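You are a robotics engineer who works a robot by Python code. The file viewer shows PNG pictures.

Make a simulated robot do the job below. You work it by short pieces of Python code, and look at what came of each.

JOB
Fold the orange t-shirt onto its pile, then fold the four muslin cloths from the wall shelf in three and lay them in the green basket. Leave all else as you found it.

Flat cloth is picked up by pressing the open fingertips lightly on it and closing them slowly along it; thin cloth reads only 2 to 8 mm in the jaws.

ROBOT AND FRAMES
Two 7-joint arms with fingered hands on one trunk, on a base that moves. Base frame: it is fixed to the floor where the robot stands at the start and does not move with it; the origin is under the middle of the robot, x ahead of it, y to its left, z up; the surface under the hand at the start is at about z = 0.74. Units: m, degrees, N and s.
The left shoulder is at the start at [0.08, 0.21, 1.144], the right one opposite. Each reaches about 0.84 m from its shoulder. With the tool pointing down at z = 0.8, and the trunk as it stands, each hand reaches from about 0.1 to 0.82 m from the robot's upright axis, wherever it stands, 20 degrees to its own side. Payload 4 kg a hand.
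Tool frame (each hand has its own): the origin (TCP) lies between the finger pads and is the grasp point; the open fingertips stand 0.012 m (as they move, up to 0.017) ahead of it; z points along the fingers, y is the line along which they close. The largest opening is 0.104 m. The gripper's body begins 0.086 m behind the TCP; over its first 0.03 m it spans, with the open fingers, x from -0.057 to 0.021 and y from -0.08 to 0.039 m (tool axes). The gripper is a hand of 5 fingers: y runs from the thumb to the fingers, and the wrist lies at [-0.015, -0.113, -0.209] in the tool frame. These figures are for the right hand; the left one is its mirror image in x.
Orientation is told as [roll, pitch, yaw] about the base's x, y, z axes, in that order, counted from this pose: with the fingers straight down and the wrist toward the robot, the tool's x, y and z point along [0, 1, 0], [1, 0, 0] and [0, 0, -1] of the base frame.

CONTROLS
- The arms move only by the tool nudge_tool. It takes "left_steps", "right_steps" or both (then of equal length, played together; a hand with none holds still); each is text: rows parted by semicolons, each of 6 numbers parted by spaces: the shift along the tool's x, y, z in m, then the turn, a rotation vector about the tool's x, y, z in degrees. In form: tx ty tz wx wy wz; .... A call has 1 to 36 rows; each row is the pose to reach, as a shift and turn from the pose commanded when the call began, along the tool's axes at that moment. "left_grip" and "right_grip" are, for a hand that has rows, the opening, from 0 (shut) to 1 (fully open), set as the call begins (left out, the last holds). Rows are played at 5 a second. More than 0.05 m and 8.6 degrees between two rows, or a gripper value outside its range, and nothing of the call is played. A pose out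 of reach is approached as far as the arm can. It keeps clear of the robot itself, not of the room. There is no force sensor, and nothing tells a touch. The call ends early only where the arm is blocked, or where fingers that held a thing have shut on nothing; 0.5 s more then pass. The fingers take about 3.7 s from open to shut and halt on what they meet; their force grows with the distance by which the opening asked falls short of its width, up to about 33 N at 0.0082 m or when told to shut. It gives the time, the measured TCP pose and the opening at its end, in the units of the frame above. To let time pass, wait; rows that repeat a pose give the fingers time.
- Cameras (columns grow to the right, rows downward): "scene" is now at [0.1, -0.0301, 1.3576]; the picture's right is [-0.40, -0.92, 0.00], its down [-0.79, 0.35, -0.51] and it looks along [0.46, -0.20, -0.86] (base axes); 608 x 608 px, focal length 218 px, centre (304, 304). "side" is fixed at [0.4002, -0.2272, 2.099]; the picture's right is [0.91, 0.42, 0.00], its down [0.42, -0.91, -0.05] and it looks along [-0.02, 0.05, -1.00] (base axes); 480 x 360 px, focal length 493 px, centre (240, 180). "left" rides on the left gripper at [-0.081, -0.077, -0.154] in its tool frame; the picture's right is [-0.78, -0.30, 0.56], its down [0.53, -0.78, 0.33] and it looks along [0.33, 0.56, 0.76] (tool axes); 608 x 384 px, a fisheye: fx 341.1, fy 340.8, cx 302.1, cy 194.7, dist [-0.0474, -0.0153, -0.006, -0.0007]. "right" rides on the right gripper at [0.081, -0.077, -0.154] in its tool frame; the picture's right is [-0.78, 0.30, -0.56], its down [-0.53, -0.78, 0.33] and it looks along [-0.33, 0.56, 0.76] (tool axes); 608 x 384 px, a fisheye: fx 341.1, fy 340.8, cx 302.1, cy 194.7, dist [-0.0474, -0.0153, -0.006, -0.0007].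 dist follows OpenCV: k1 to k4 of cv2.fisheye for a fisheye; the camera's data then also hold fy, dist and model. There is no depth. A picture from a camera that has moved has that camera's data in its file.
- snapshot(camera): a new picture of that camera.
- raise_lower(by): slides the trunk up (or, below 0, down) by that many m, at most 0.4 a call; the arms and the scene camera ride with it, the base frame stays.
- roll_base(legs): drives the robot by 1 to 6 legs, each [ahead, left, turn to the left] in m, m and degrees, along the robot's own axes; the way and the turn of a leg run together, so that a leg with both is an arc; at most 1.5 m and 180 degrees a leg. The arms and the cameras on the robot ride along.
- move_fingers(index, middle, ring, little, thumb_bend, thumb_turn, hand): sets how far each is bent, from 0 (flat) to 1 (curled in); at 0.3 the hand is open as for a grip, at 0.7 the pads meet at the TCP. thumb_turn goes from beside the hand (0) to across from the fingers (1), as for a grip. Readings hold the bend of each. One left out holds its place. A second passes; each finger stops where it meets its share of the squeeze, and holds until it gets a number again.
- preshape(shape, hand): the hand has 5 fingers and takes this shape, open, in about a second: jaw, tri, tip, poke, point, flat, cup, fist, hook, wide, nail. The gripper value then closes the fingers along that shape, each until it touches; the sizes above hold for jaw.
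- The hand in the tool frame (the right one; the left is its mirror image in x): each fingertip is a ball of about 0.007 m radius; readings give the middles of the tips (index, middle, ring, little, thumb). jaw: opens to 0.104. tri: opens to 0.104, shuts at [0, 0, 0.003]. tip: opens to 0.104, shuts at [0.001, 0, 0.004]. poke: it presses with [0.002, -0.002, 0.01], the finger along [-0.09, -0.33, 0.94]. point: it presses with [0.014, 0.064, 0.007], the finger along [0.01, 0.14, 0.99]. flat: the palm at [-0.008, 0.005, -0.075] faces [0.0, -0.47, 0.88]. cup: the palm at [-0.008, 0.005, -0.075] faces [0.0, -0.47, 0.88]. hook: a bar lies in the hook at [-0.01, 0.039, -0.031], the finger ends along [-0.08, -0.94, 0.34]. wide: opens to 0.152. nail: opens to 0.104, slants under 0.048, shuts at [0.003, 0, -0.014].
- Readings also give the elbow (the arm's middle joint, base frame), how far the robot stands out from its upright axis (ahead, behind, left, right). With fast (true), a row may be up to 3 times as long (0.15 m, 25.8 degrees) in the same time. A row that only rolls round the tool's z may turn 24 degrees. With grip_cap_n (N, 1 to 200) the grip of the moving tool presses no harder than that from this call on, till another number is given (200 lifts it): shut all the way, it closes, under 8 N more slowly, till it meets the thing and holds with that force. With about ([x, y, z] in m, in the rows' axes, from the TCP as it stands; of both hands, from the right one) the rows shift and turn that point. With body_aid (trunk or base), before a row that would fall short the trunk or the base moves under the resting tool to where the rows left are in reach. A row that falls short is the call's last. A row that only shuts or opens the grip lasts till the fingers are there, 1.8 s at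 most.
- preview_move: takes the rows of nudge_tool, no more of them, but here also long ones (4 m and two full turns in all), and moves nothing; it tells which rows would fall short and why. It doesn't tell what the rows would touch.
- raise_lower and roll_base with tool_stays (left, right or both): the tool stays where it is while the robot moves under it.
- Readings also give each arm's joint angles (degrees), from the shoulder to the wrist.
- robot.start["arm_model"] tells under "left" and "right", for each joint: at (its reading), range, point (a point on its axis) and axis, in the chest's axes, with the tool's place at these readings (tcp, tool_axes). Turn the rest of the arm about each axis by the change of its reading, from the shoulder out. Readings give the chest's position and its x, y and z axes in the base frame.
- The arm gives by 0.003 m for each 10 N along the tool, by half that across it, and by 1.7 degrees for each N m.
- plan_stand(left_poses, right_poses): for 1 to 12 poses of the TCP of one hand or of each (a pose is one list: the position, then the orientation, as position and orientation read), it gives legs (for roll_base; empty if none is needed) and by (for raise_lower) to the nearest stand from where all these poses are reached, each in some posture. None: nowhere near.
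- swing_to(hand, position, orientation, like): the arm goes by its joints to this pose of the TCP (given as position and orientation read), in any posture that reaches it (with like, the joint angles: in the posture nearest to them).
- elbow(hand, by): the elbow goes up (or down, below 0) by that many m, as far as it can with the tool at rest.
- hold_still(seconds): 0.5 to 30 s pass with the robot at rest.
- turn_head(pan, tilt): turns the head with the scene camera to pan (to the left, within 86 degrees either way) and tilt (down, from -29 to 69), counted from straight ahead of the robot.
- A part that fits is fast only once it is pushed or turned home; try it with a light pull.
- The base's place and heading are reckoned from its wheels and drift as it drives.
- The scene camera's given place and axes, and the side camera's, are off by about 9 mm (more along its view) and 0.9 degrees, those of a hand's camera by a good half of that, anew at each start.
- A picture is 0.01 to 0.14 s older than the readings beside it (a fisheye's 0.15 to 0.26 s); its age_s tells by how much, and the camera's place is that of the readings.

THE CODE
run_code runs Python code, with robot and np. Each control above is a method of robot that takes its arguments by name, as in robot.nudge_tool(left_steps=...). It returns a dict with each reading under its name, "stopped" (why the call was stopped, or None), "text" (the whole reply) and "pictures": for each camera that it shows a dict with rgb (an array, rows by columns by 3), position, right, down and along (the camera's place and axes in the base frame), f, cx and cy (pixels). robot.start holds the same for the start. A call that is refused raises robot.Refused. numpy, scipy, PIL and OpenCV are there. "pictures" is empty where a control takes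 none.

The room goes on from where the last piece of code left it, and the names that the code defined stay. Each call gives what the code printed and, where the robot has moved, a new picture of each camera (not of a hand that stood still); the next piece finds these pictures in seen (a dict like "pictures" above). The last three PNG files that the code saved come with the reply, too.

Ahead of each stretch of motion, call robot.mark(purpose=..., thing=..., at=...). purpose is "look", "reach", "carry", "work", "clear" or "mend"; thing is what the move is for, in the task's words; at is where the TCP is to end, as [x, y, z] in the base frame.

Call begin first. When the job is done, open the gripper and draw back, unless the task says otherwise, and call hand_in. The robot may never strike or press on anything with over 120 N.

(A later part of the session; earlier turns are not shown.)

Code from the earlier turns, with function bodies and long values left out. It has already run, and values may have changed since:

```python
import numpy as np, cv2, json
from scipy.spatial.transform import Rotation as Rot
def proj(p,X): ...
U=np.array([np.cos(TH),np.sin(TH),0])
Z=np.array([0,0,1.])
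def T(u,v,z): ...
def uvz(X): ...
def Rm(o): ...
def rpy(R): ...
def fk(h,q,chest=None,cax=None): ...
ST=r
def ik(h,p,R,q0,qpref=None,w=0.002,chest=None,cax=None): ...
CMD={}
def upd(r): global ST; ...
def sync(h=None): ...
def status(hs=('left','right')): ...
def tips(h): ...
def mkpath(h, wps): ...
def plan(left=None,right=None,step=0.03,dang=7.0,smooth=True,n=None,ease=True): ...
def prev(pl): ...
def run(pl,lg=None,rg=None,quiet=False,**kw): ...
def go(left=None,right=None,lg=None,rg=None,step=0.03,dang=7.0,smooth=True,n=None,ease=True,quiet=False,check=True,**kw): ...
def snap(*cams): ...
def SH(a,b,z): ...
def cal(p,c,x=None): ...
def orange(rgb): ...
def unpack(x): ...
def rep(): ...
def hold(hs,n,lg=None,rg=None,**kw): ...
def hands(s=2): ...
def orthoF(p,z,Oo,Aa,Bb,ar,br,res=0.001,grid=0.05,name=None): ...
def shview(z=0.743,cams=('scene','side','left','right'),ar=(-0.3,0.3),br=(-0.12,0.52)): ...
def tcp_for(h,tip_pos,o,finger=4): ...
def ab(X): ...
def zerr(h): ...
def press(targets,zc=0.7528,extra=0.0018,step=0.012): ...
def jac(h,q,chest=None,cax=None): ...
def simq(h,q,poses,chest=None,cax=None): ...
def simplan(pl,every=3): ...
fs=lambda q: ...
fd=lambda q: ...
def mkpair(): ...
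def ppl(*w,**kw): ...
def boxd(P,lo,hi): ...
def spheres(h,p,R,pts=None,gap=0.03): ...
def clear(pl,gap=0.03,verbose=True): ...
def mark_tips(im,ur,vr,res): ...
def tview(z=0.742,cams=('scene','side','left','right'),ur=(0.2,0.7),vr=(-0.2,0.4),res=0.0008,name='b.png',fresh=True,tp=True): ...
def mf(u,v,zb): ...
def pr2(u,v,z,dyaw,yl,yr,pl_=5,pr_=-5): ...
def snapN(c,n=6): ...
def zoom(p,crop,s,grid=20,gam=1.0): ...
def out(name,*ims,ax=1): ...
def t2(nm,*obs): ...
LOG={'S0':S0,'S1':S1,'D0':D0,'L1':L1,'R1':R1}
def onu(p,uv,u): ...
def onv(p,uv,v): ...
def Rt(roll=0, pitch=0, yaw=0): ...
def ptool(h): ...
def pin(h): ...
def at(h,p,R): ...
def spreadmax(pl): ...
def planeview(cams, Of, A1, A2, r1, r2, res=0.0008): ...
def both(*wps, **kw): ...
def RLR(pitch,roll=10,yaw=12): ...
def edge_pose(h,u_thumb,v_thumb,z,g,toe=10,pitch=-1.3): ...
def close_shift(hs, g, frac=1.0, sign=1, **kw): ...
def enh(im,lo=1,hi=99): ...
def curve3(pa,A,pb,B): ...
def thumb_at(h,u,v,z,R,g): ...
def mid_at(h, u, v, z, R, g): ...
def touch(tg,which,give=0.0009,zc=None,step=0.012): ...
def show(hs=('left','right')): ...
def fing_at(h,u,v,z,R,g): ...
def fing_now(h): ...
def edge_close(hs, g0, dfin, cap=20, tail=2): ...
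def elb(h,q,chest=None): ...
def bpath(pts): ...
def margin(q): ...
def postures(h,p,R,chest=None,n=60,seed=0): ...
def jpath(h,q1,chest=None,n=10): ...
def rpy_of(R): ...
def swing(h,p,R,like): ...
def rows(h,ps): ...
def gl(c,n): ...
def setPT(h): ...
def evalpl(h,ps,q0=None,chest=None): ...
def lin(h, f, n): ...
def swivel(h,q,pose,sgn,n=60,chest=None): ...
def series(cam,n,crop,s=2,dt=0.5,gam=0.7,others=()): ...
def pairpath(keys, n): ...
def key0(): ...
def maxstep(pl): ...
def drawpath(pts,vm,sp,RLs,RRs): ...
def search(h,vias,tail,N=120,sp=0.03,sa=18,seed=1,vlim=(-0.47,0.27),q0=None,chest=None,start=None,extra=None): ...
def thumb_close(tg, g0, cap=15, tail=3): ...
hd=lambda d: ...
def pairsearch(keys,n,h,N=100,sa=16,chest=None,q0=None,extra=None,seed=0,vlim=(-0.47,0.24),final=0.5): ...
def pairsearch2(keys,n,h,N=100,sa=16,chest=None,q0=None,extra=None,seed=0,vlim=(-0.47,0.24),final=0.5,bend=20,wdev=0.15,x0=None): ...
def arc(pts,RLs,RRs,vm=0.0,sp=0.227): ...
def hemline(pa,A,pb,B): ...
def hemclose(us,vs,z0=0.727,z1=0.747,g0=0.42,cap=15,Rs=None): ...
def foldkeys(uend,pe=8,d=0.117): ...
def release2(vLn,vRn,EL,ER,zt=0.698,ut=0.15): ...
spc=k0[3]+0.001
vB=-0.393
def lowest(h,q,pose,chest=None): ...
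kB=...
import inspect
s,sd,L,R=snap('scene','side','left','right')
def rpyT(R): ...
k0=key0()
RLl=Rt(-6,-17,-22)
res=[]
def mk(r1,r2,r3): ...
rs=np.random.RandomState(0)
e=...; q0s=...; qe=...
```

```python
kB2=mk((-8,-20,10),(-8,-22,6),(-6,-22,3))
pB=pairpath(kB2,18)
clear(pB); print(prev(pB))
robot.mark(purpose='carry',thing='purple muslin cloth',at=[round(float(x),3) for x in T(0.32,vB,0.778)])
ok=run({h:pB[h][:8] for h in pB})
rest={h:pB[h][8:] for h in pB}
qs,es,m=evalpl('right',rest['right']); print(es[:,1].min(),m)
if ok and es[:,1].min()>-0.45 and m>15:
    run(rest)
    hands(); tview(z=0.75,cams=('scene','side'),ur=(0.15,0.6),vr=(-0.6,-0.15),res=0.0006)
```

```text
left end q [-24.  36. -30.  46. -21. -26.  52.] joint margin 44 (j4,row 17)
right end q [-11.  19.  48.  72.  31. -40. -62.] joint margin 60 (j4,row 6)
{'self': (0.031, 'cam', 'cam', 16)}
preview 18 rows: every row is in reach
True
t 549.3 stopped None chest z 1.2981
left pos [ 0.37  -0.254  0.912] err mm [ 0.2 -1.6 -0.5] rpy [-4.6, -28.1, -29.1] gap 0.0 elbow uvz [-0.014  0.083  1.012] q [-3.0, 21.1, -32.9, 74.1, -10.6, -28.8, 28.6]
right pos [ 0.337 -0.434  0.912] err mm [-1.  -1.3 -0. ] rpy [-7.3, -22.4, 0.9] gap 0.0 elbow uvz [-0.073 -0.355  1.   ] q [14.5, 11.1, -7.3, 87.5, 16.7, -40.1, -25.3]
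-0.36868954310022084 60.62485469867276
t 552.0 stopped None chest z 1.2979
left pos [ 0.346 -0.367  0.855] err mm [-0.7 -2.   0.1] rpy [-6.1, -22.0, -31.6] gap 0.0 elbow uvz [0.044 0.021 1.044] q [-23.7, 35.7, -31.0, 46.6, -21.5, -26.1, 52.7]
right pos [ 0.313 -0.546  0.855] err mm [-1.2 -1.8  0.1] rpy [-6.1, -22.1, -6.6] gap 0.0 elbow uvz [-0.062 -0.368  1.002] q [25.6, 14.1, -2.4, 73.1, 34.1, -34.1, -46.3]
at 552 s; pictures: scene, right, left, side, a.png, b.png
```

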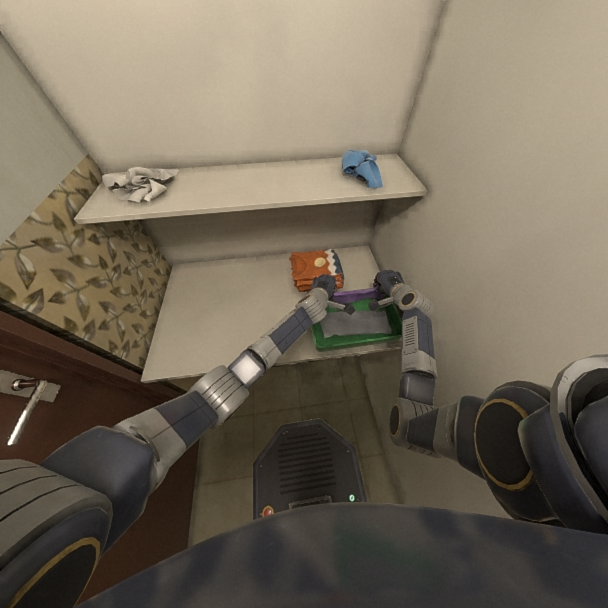

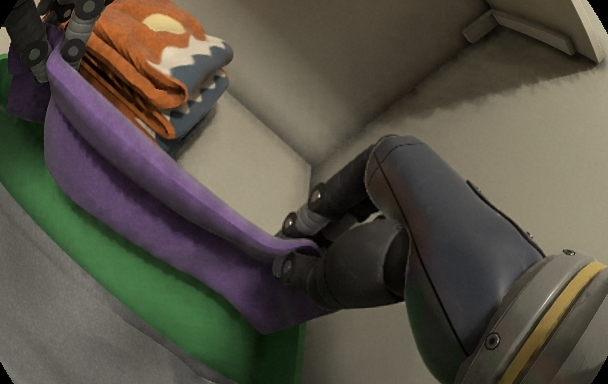

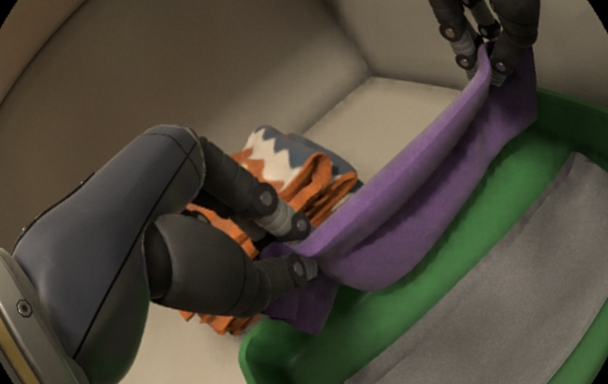

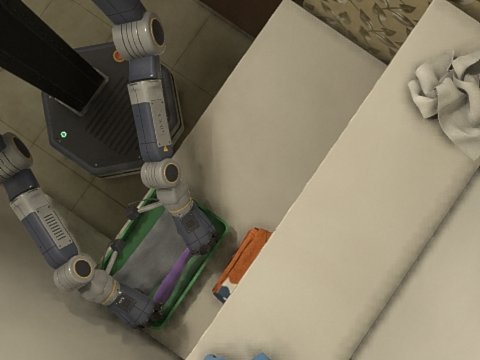

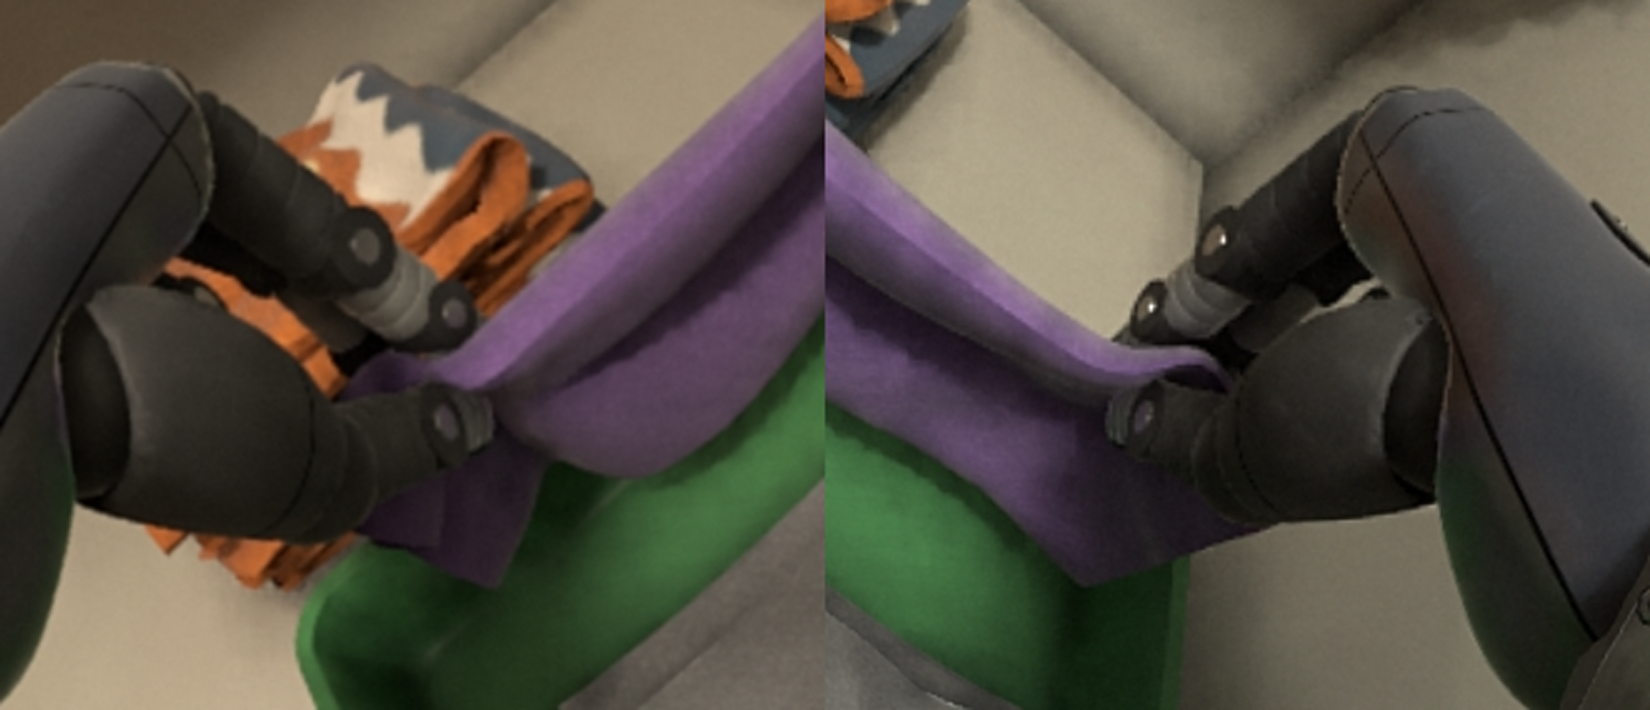

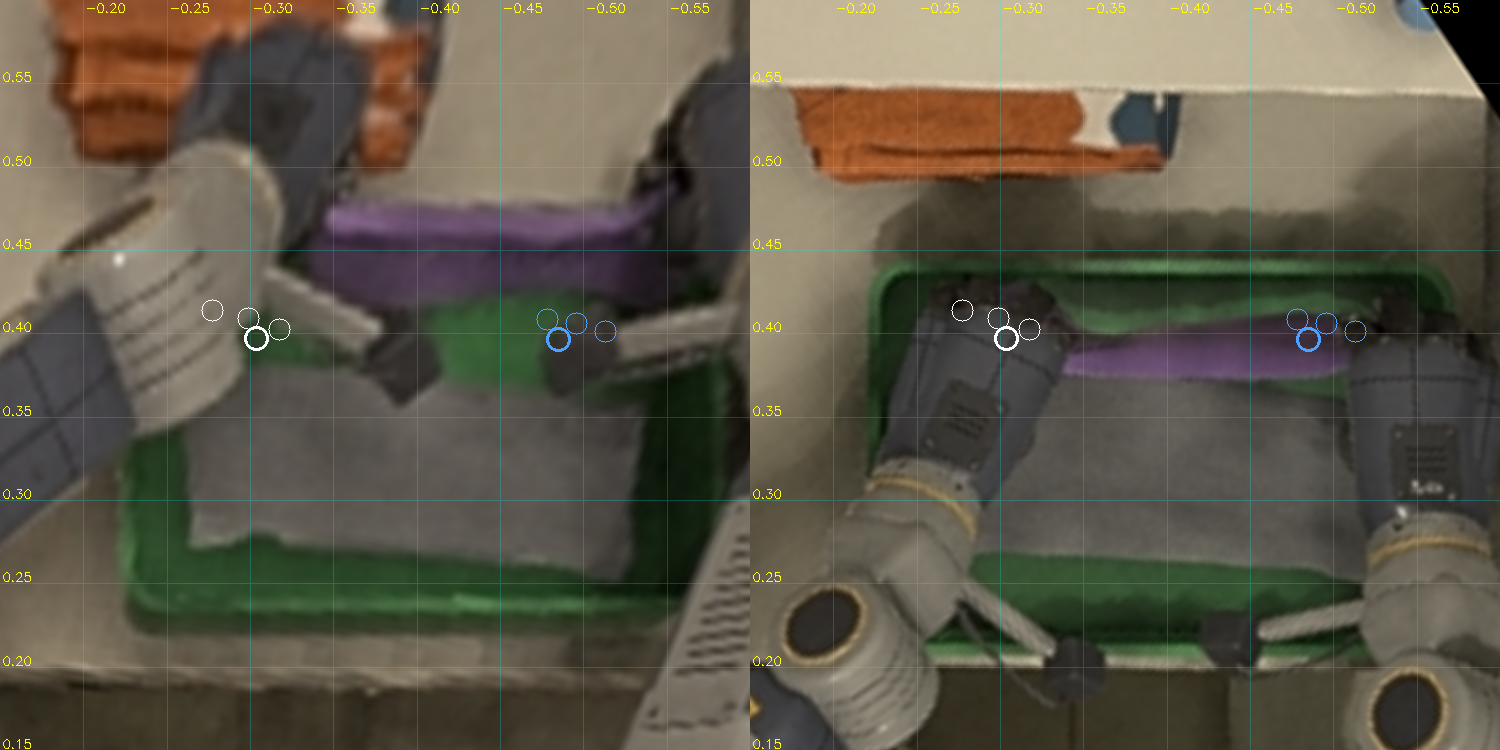

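```python
RLl=Rt(-6,-17,-22); RRl=Rt(-5,-17,2)
pp=pairpath(arc([(0.396,0.828),(0.362,0.80),(0.316,0.776)],RLl,RRl,vm=vB,sp=spc),10)
clear(pp); qs,es,m=evalpl('right',pp['right']); print(es[:,1].min())
if prev(pp):
    run(pp); hands(); tview(z=0.752,cams=('scene','side'),ur=(0.15,0.6),vr=(-0.6,-0.15),res=0.0006)
```

```text
left end q [-29.  26. -29.  48. -33. -27.  64.] joint margin 40 (j4,row 2)
right end q [ 30.   3.  -1.  74.  42. -33. -59.] joint margin 67 (j4,row 2)
{'basket': (0.03, 'right', 'thumb', 9), 'self': (0.027, 'cam', 'cam', 9)}
-0.3686118163795873
preview 10 rows: every row is in reach
t 554.7 stopped None chest z 1.2979
left pos [ 0.262 -0.351  0.78 ] err mm [-0.6 -1.1 -0.6] rpy [-5.9, -17.1, -31.6] gap 0.0 elbow uvz [-0.004  0.028  1.02 ] q [-29.9, 25.8, -28.1, 48.2, -34.0, -27.5, 64.6]
right pos [ 0.228 -0.531  0.781] err mm [-1.5 -1.3  0.6] rpy [-4.8, -16.8, -8.1] gap 0.0 elbow uvz [-0.114 -0.34   0.997] q [29.9, 2.7, -0.7, 74.4, 41.3, -33.1, -58.3]
at 555 s; pictures: scene, right, left, side, a.png, b.png
```

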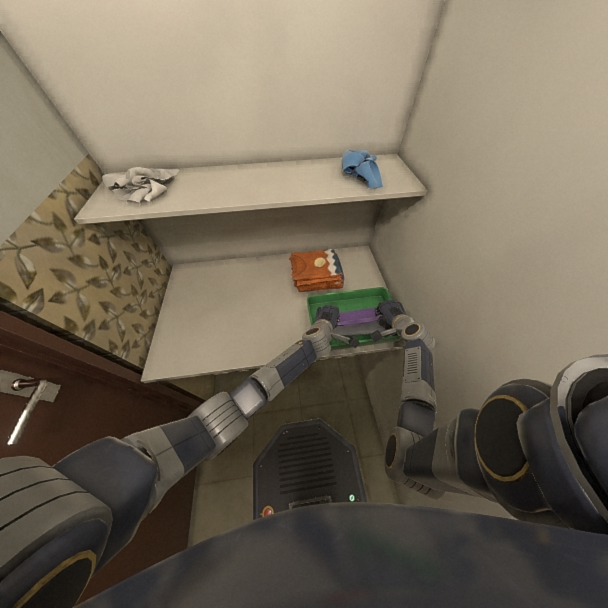

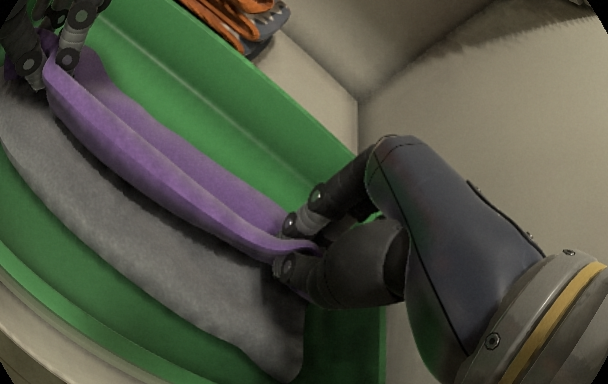

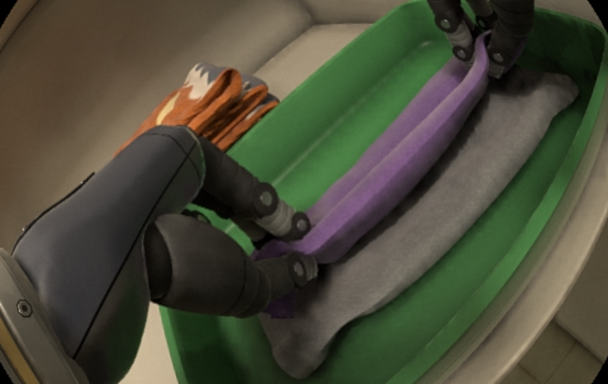

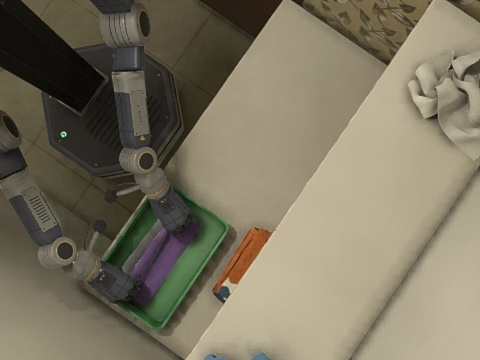

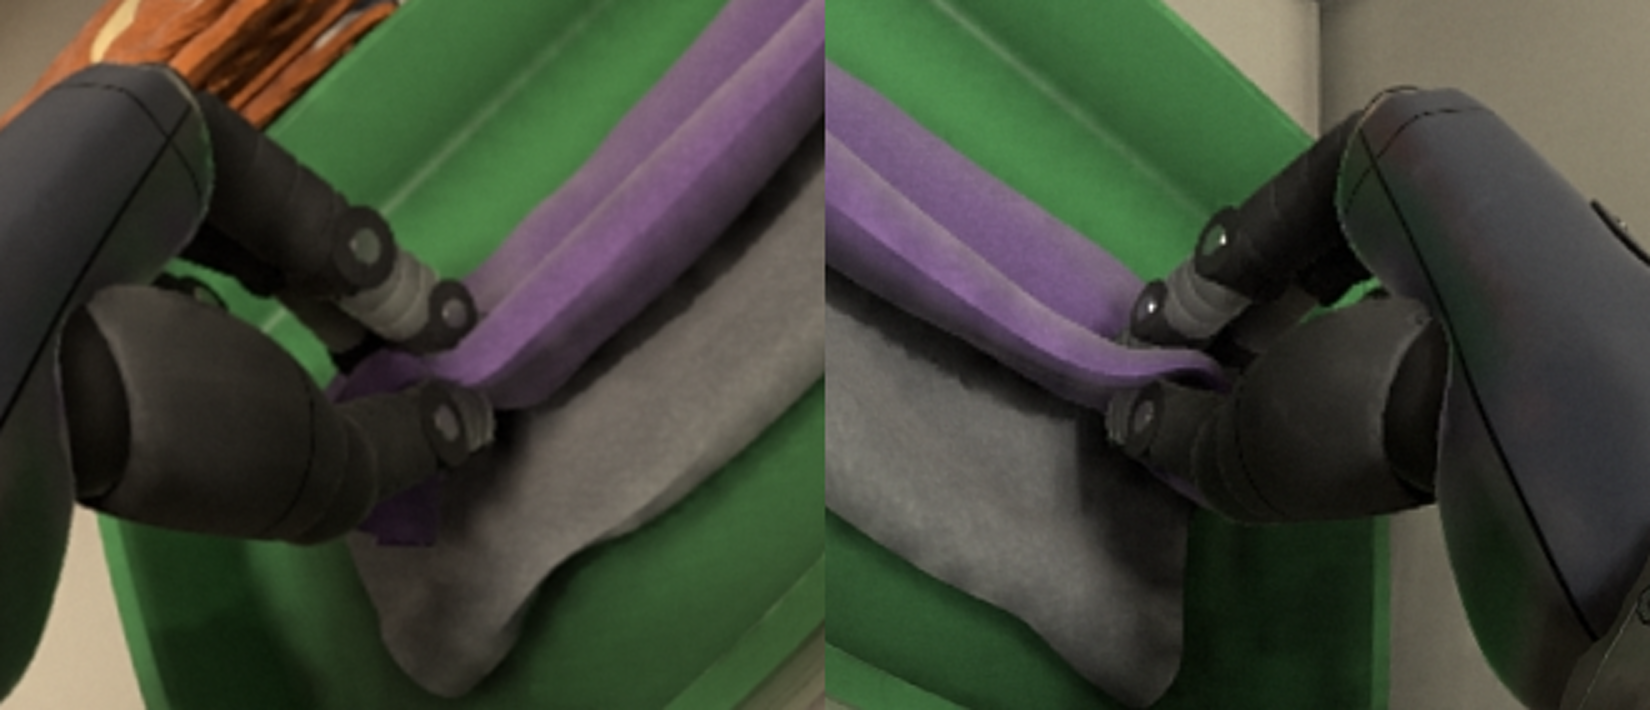

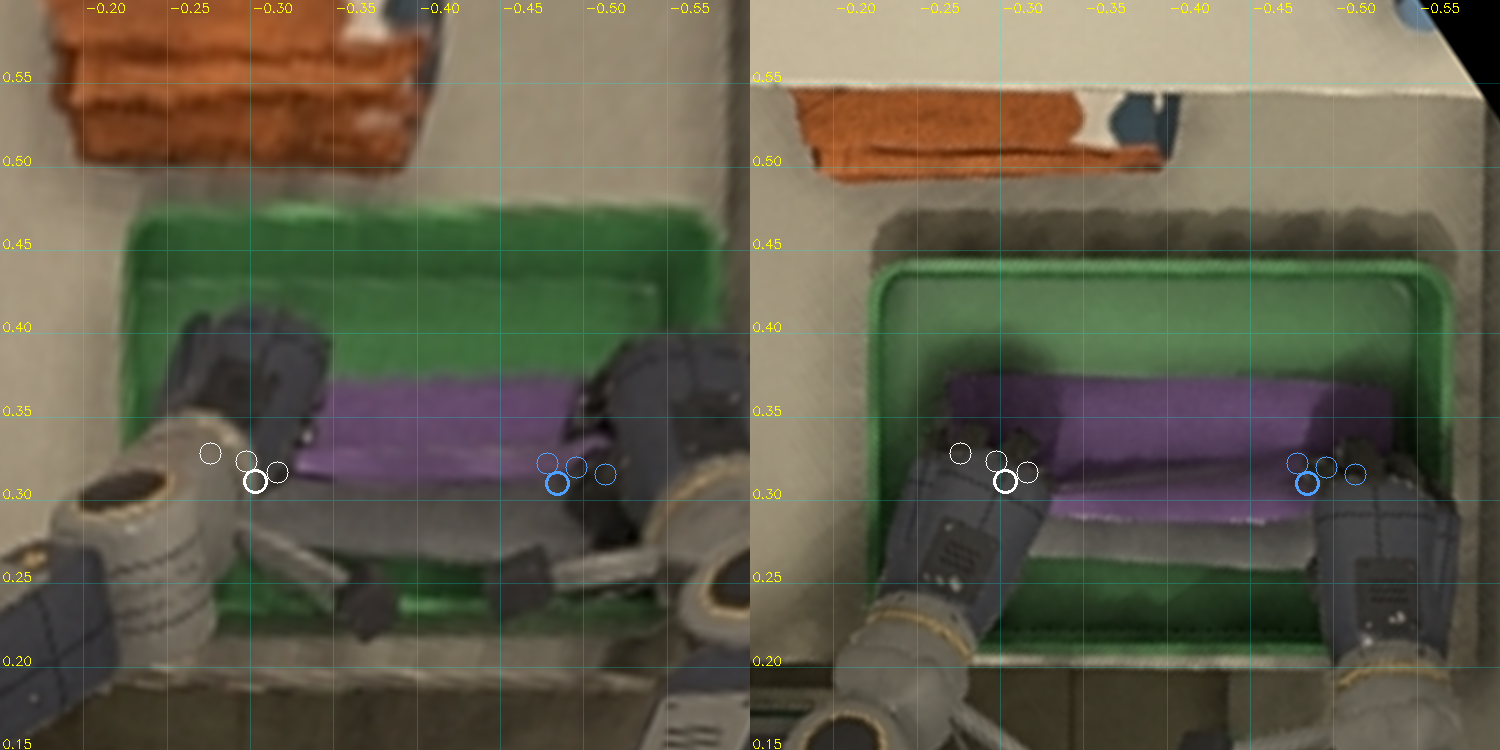

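```python
pl={}
for h in ('left','right'):
    p,R=CMD[h]
    ps=[(p+Z*0.001*k-U*0.001*k,R) for k in range(1,6)]
    ps+=[(p+du*U+dz*Z,R) for du,dz in [(-0.011,0.012),(-0.02,0.026),(-0.03,0.045),(-0.04,0.07),(-0.047,0.092),(-0.05,0.105)]]
    pl[h]=ps
clear(pl,gap=0.025)
robot.mark(purpose='clear',thing='purple muslin cloth',at=[round(float(x),3) for x in pl['right'][-1][0]])
run(pl,lg=0.24,rg=0.24)
tview(z=0.755,cams=('scene','side','left','right'),ur=(0.18,0.48),vr=(-0.6,-0.18),res=0.0005)
```

```text
left end q [-27.  18. -30.  78. -23. -49.  48.] joint margin 46 (j4,row 0)
right end q [ 32.  -5.   2. 101.  33. -51. -48.] joint margin 46 (j4,row 10)
{'basket': (0.03, 'right', 'thumb', 1), 'self': (0.027, 'cam', 'cam', 10)}
t 558.2 stopped None chest z 1.2973
left pos [ 0.214 -0.342  0.885] err mm [ 0.4  0.5 -0.3] rpy [-6.0, -17.0, -31.6] gap 0.0252 elbow uvz [-0.031  0.051  1.008] q [-25.7, 18.5, -32.7, 78.6, -23.1, -49.0, 48.9]
right pos [ 0.18  -0.523  0.886] err mm [-0.8 -0.9  0.2] rpy [-4.8, -16.8, -8.1] gap 0.025 elbow uvz [-0.149 -0.318  1.   ] q [32.1, -5.1, 2.5, 101.7, 32.9, -51.9, -47.3]
at 558 s; pictures: scene, right, left, side, b.png
```

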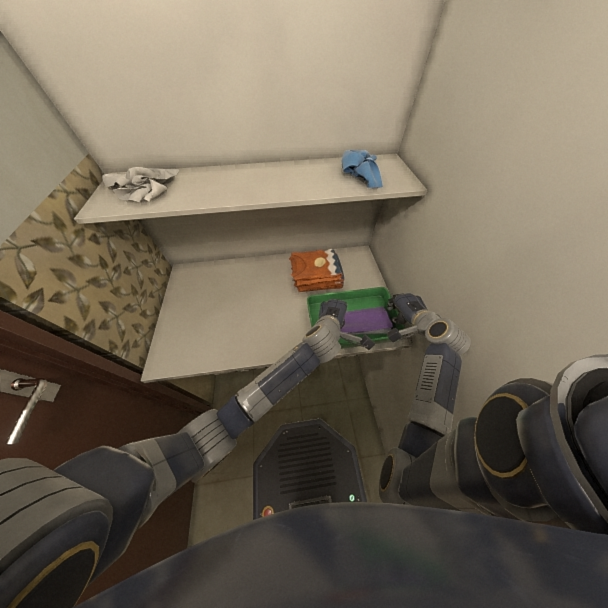

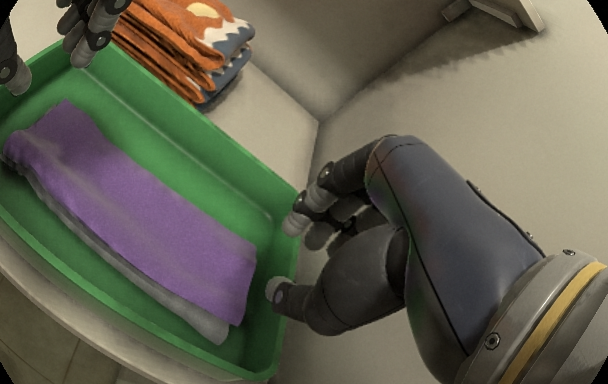

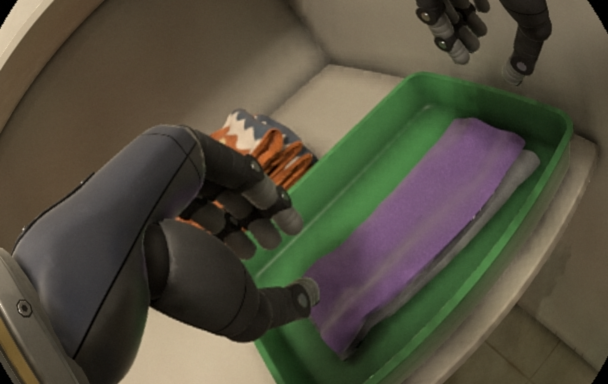

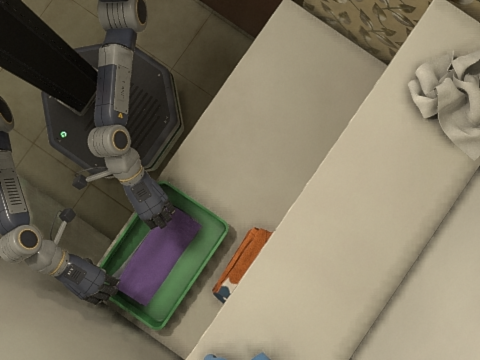

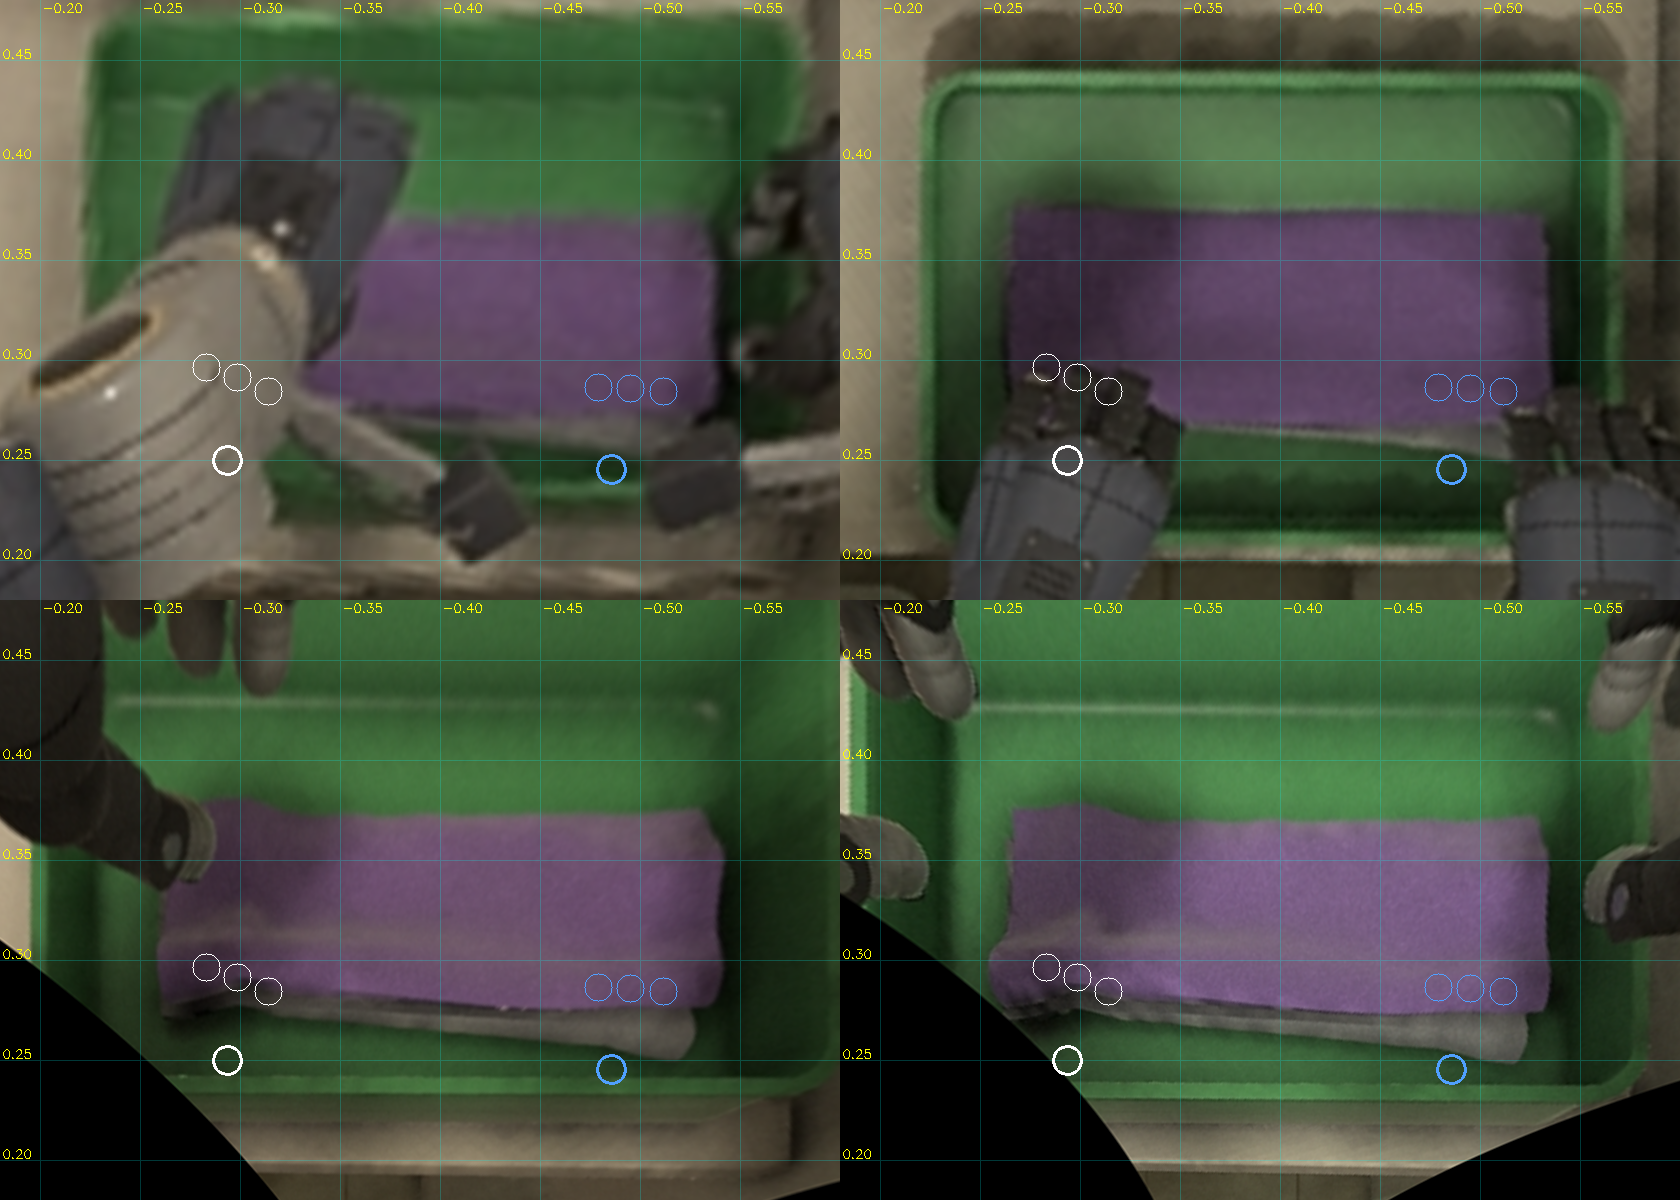

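```python
print({k:type(v) for k,v in LOG.items()})
for k,v in LOG.items():
    try:
        if isinstance(v,dict) and 'rgb' in v:
            print(k,v['rgb'].shape,uvz(np.array(v['position'])).round(3),np.round(proj(v,T(0.57,-0.44,1.17))))
    except Exception as e: print(k,e)
s=snapN('scene',8)
out('a.png',zoom(s,(330,140,400,200),12,grid=10),zoom(s,(95,155,190,215),9,grid=10))
```

```text
{'S0': <class 'dict'>, 'S1': <class 'dict'>, 'D0': <class 'dict'>, 'L1': <class 'dict'>, 'R1': <class 'dict'>, 'R2': <class 'dict'>, 'R3': <class 'dict'>, 'L2': <class 'dict'>}
S0 (608, 608, 3) [ 0.11  -0.18   1.421] [391. 183.]
S1 (608, 608, 3) [ 0.11 -0.18  1.66] [366. 261.]
D0 (360, 480, 3) [ 0.433 -0.157  2.099] [214. 373.]
L1 (384, 608, 3) [ 0.28  -0.042  1.278] [386. -77.]
R1 (384, 608, 3) [ 0.295 -0.354  1.271] [430. 193.]
R2 (384, 608, 3) [ 0.273 -0.219  1.314] [492. 477.]
R3 (384, 608, 3) [ 0.433 -0.171  1.231] [-1000. -1000.]
L2 (384, 608, 3) [0.268 0.169 1.368] [596.  -4.]
at 558 s; pictures: a.png
```

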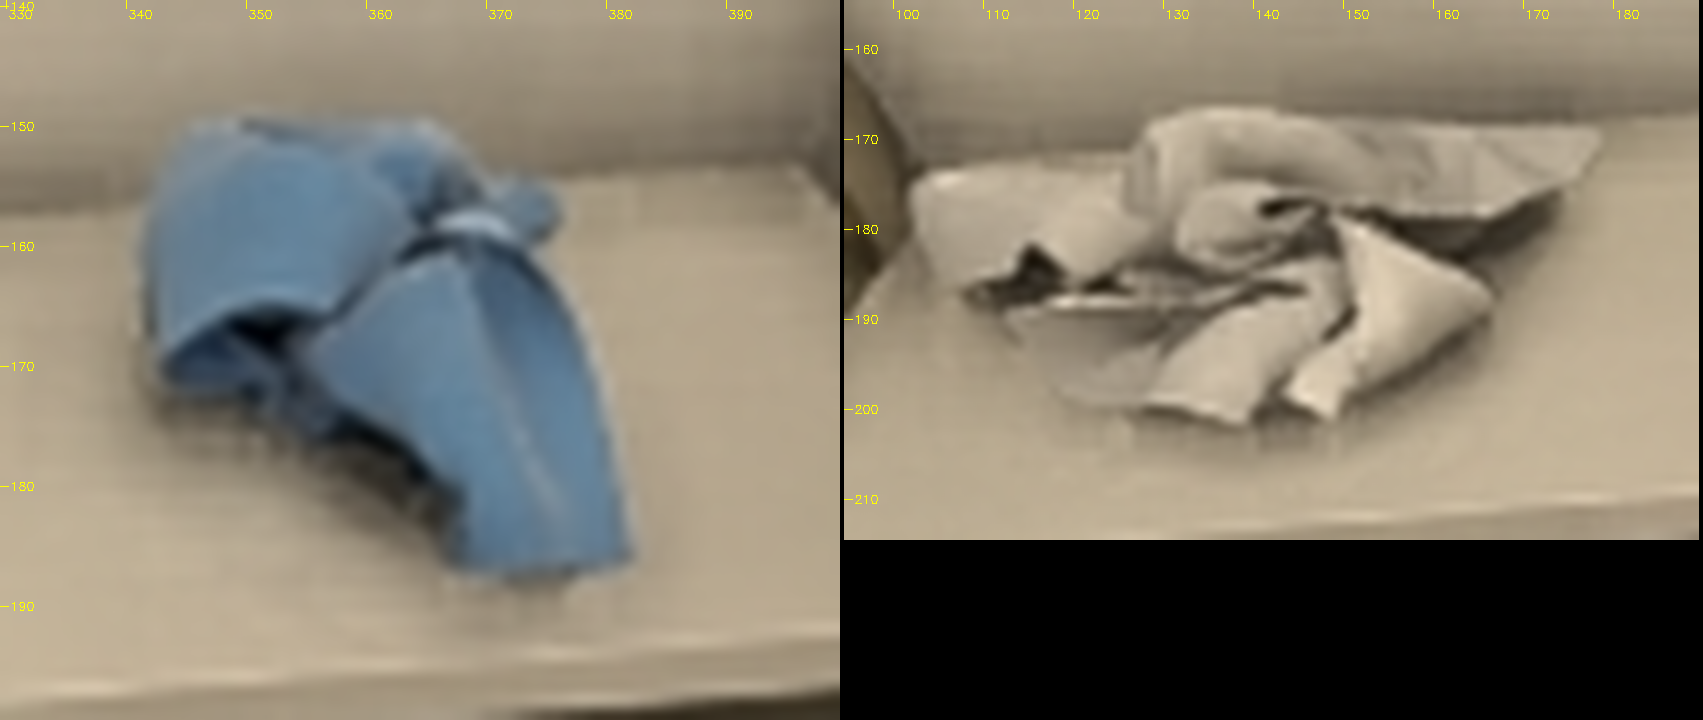

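```python
out('a.png',zoom(LOG['R1'],(380,120,500,240),6,grid=10,gam=0.8),zoom(LOG['S1'],(335,222,395,282),12,grid=10))
out('b.png',zoom(LOG['S0'],(355,140,425,210),10,grid=10),zoom(snapN('side',6),(190,330,290,360),10,grid=10))
```

```text
at 558 s; pictures: a.png, b.png
```

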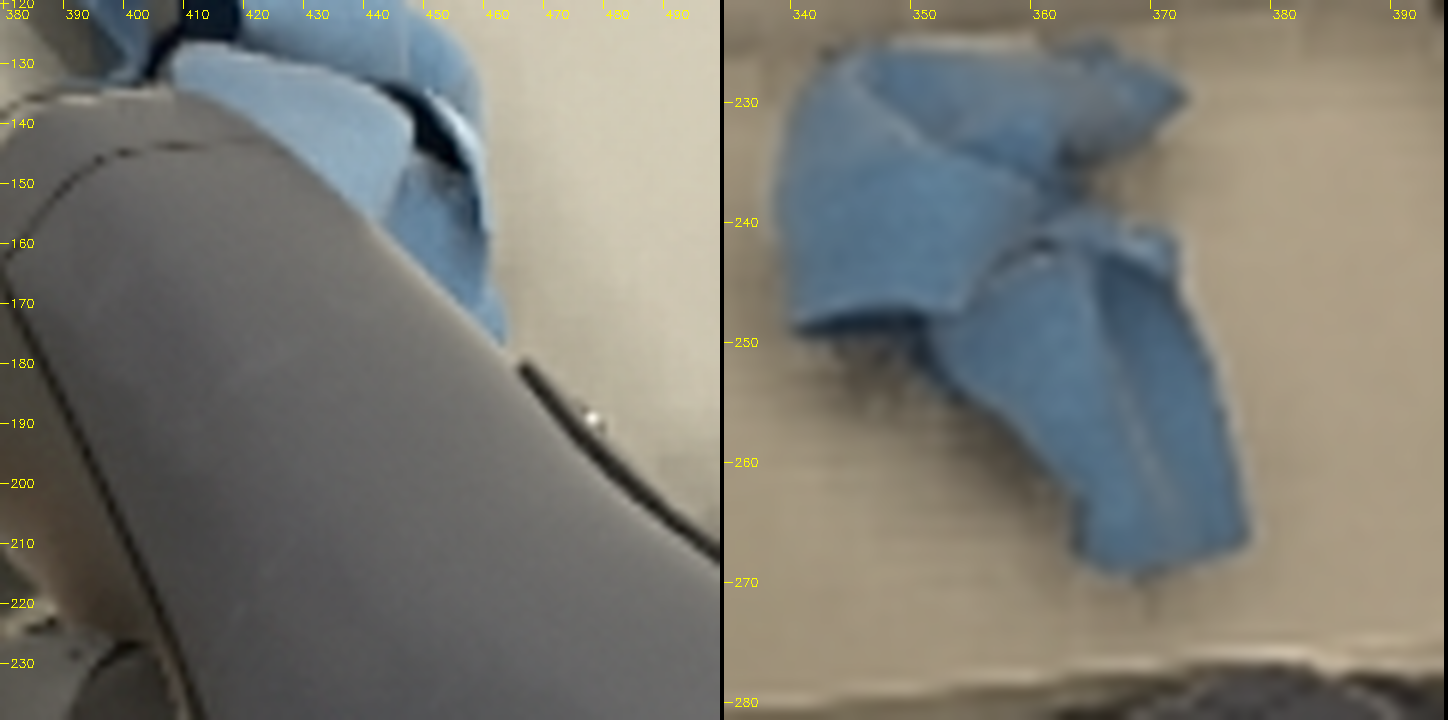

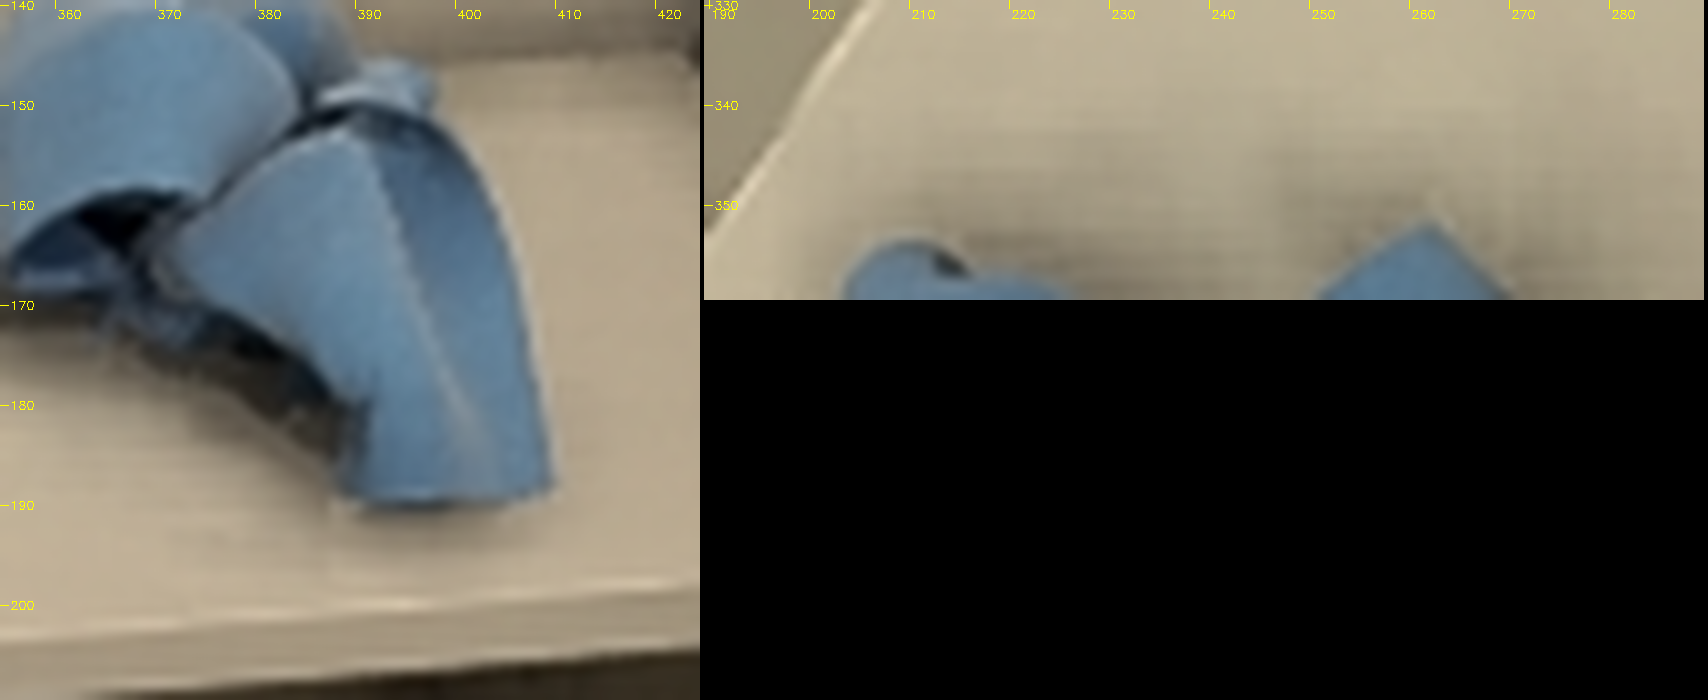

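```python
import linecache
print(plan.__code__.co_filename, hemclose.__code__.co_filename, pairsearch2.__code__.co_filename, mk.__code__.co_filename)
ks=[k for k in linecache.cache if k.startswith(plan.__code__.co_filename[:4])]
print(len(ks),ks[:3],ks[-3:])
```

```text
code6 code229 code218 code245
252 ['code0', 'code1', 'code2'] ['code249', 'code250', 'code251']
at 558 s; pictures: none, as the robot has not moved
```

```python
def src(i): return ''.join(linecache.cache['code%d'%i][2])
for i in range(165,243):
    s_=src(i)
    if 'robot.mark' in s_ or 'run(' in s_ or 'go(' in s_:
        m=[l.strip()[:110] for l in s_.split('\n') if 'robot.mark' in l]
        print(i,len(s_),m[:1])
```

```text
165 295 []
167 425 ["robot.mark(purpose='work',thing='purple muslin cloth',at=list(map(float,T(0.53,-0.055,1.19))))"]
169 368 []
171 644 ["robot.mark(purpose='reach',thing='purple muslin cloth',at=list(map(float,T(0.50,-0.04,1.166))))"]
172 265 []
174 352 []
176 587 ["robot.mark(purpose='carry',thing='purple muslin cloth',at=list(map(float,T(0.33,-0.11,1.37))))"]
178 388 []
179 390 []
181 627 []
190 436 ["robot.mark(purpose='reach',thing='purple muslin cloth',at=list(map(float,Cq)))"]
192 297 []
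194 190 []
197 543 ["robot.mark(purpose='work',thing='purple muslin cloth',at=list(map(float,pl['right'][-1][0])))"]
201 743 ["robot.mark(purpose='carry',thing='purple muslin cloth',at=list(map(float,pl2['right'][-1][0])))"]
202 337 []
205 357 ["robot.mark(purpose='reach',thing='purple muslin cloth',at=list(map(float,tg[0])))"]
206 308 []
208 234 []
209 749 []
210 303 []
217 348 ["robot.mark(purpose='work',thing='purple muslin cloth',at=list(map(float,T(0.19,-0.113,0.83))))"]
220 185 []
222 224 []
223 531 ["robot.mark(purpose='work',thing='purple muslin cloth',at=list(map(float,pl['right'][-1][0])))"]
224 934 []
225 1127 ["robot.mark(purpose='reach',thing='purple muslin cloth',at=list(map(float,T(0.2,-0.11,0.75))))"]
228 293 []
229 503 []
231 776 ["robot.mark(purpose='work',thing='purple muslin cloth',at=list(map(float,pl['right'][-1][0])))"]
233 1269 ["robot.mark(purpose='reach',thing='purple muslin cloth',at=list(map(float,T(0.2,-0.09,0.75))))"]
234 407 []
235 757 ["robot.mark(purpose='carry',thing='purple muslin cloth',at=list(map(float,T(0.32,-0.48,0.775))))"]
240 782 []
at 558 s; pictures: none, as the robot has not moved
```

```python
ch2=np.array(ST['chest position'])+0.145*Z
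sv=dict(CMD)
for h in CMD: CMD[h]=(CMD[h][0]+0.145*Z,CMD[h][1])
RW=Rt(-66,0,0)
LW=(T(0.24,0.10,1.10),RW)
try:
  for yaw in (-8,0,6):
    Rd=Rt(0,-52,yaw)
    WR=[(T(0.30,-0.465,1.14),Rt(-3,-32,yaw/2)),thumb_at('right',0.43,-0.452,1.215,Rd,0.42)]
    WL=[(T(0.25,-0.10,1.08),Rt(-35,-10,-12)),LW]
    pl=plan(left=WL,right=WR,step=0.035,dang=7)
    ex=[thumb_at('right',u,-0.452,z,Rd,0.42) for u,z in [(0.47,1.2),(0.51,1.19),(0.56,1.18),(0.56,1.167),(0.52,1.167)]]
    for h in ('left','right'):
        qs,es,m=evalpl(h,pl[h]+(ex if h=='right' else []),chest=ch2); print(yaw,h,len(qs),round(m),np.round(qs[len(pl[h])-1]),np.round(qs[-1]),es[-1].round(2),es[:,1].min().round(3),es[:,1].max().round(3),np.abs(np.array(qs)[:,5]).min().round())
finally: CMD.update(sv)
```

```text
-8 left 14 26 [ 29.  12.  -1.  79.  71. -89. -13.] [ 29.  12.  -1.  79.  71. -89. -13.] [-0.11  0.11  1.15] 0.065 0.114 45.0
-8 right 19 30 [ 32.  11.  -1. 102.  29. -27. -27.] [ 31.  23.  -8.  77.  32. -13. -28.] [ 0.02 -0.37  1.16] -0.375 -0.285 9.0
0 left 14 26 [ 29.  12.  -1.  79.  71. -89. -13.] [ 29.  12.  -1.  79.  71. -89. -13.] [-0.11  0.11  1.15] 0.065 0.114 45.0
0 right 19 32 [ 33.  13.   3.  99.  51. -35. -46.] [ 32.  25.  -2.  75.  64. -22. -61.] [ 0.03 -0.37  1.16] -0.378 -0.287 19.0
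6 left 14 26 [ 29.  12.  -1.  79.  71. -89. -13.] [ 29.  12.  -1.  79.  71. -89. -13.] [-0.11  0.11  1.15] 0.065 0.114 45.0
6 right 19 33 [ 34.  15.   6.  97.  60. -43. -55.] [ 31.  27.   3.  72.  72. -32. -72.] [ 0.04 -0.37  1.17] -0.377 -0.288 29.0
at 558 s; pictures: none, as the robot has not moved
```

```python
robot.mark(purpose='reach',thing='blue muslin cloth',at=[round(float(x),3) for x in T(0.555,-0.452,1.19)])
r=robot.raise_lower(by=0.145); upd(r); sync(); status()
Rd=Rt(0,-52,2)
RW=Rt(-64,0,20); LW=(T(0.23,0.03,1.09),RW)
WR=[(T(0.30,-0.465,1.14),Rt(-3,-32,1)),thumb_at('right',0.43,-0.452,1.215,Rd,0.42)]
WL=[(T(0.25,-0.13,1.07),Rt(-35,-10,-4)),LW]
pl=plan(left=WL,right=WR,step=0.035,dang=7)
c=clear(pl); qs,es,m=evalpl('right',pl['right'])
if prev(pl) and c>0.02 and es[:,1].min()>-0.45:
    run(pl,lg=0.4,rg=0.42)
    Ra=cal(snapN('right',3),'right'); LOG['Ra']=Ra
    Sa=cal(snapN('scene',6),'scene'); LOG['Sa']=Sa
    print(proj(Ra,T(0.539,-0.462,1.165)))
    out('a.png',zoom(Ra,(180,40,460,300),4,gam=0.8))
```

```text
t 560.5 stopped None chest z 1.4426
left pos [ 0.214 -0.342  1.03 ] err mm [0. 0. 0.] rpy [-6.0, -17.0, -31.6] gap 0.0252 elbow uvz [-0.032  0.051  1.153] q [-26.2, 18.5, -32.1, 78.5, -23.2, -48.9, 48.9]
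right pos [ 0.18  -0.522  1.03 ] err mm [0. 0. 0.] rpy [-4.8, -16.8, -8.1] gap 0.025 elbow uvz [-0.149 -0.317  1.146] q [33.3, -5.2, 1.2, 101.6, 32.8, -51.7, -47.3]
left end q [ 15. -18.  11. 105.  71. -57.  -6.] joint margin 39 (j4,row 7)
right end q [ 26.  18.  -6.  93.  49. -31. -43.] joint margin 35 (j4,row 5)
{}
preview 12 rows: every row is in reach
t 563.8 stopped None chest z 1.4426
left pos [ 0.233 -0.009  1.091] err mm [ 0.7 -0.1  0.8] rpy [-64.0, 0.0, 10.4] gap 0.0403 elbow uvz [-0.217  0.046  1.164] q [13.9, -18.5, 12.3, 105.2, 71.3, -56.7, -6.0]
right pos [ 0.363 -0.519  1.241] err mm [-0.2  1.3  0.8] rpy [-0.3, -52.2, -7.5] gap 0.0425 elbow uvz [-0.044 -0.376  1.151] q [25.2, 17.8, -4.1, 93.9, 49.5, -31.8, -44.0]
[232.856 289.27 ]
at 564 s; pictures: scene, right, left, side, a.png
```

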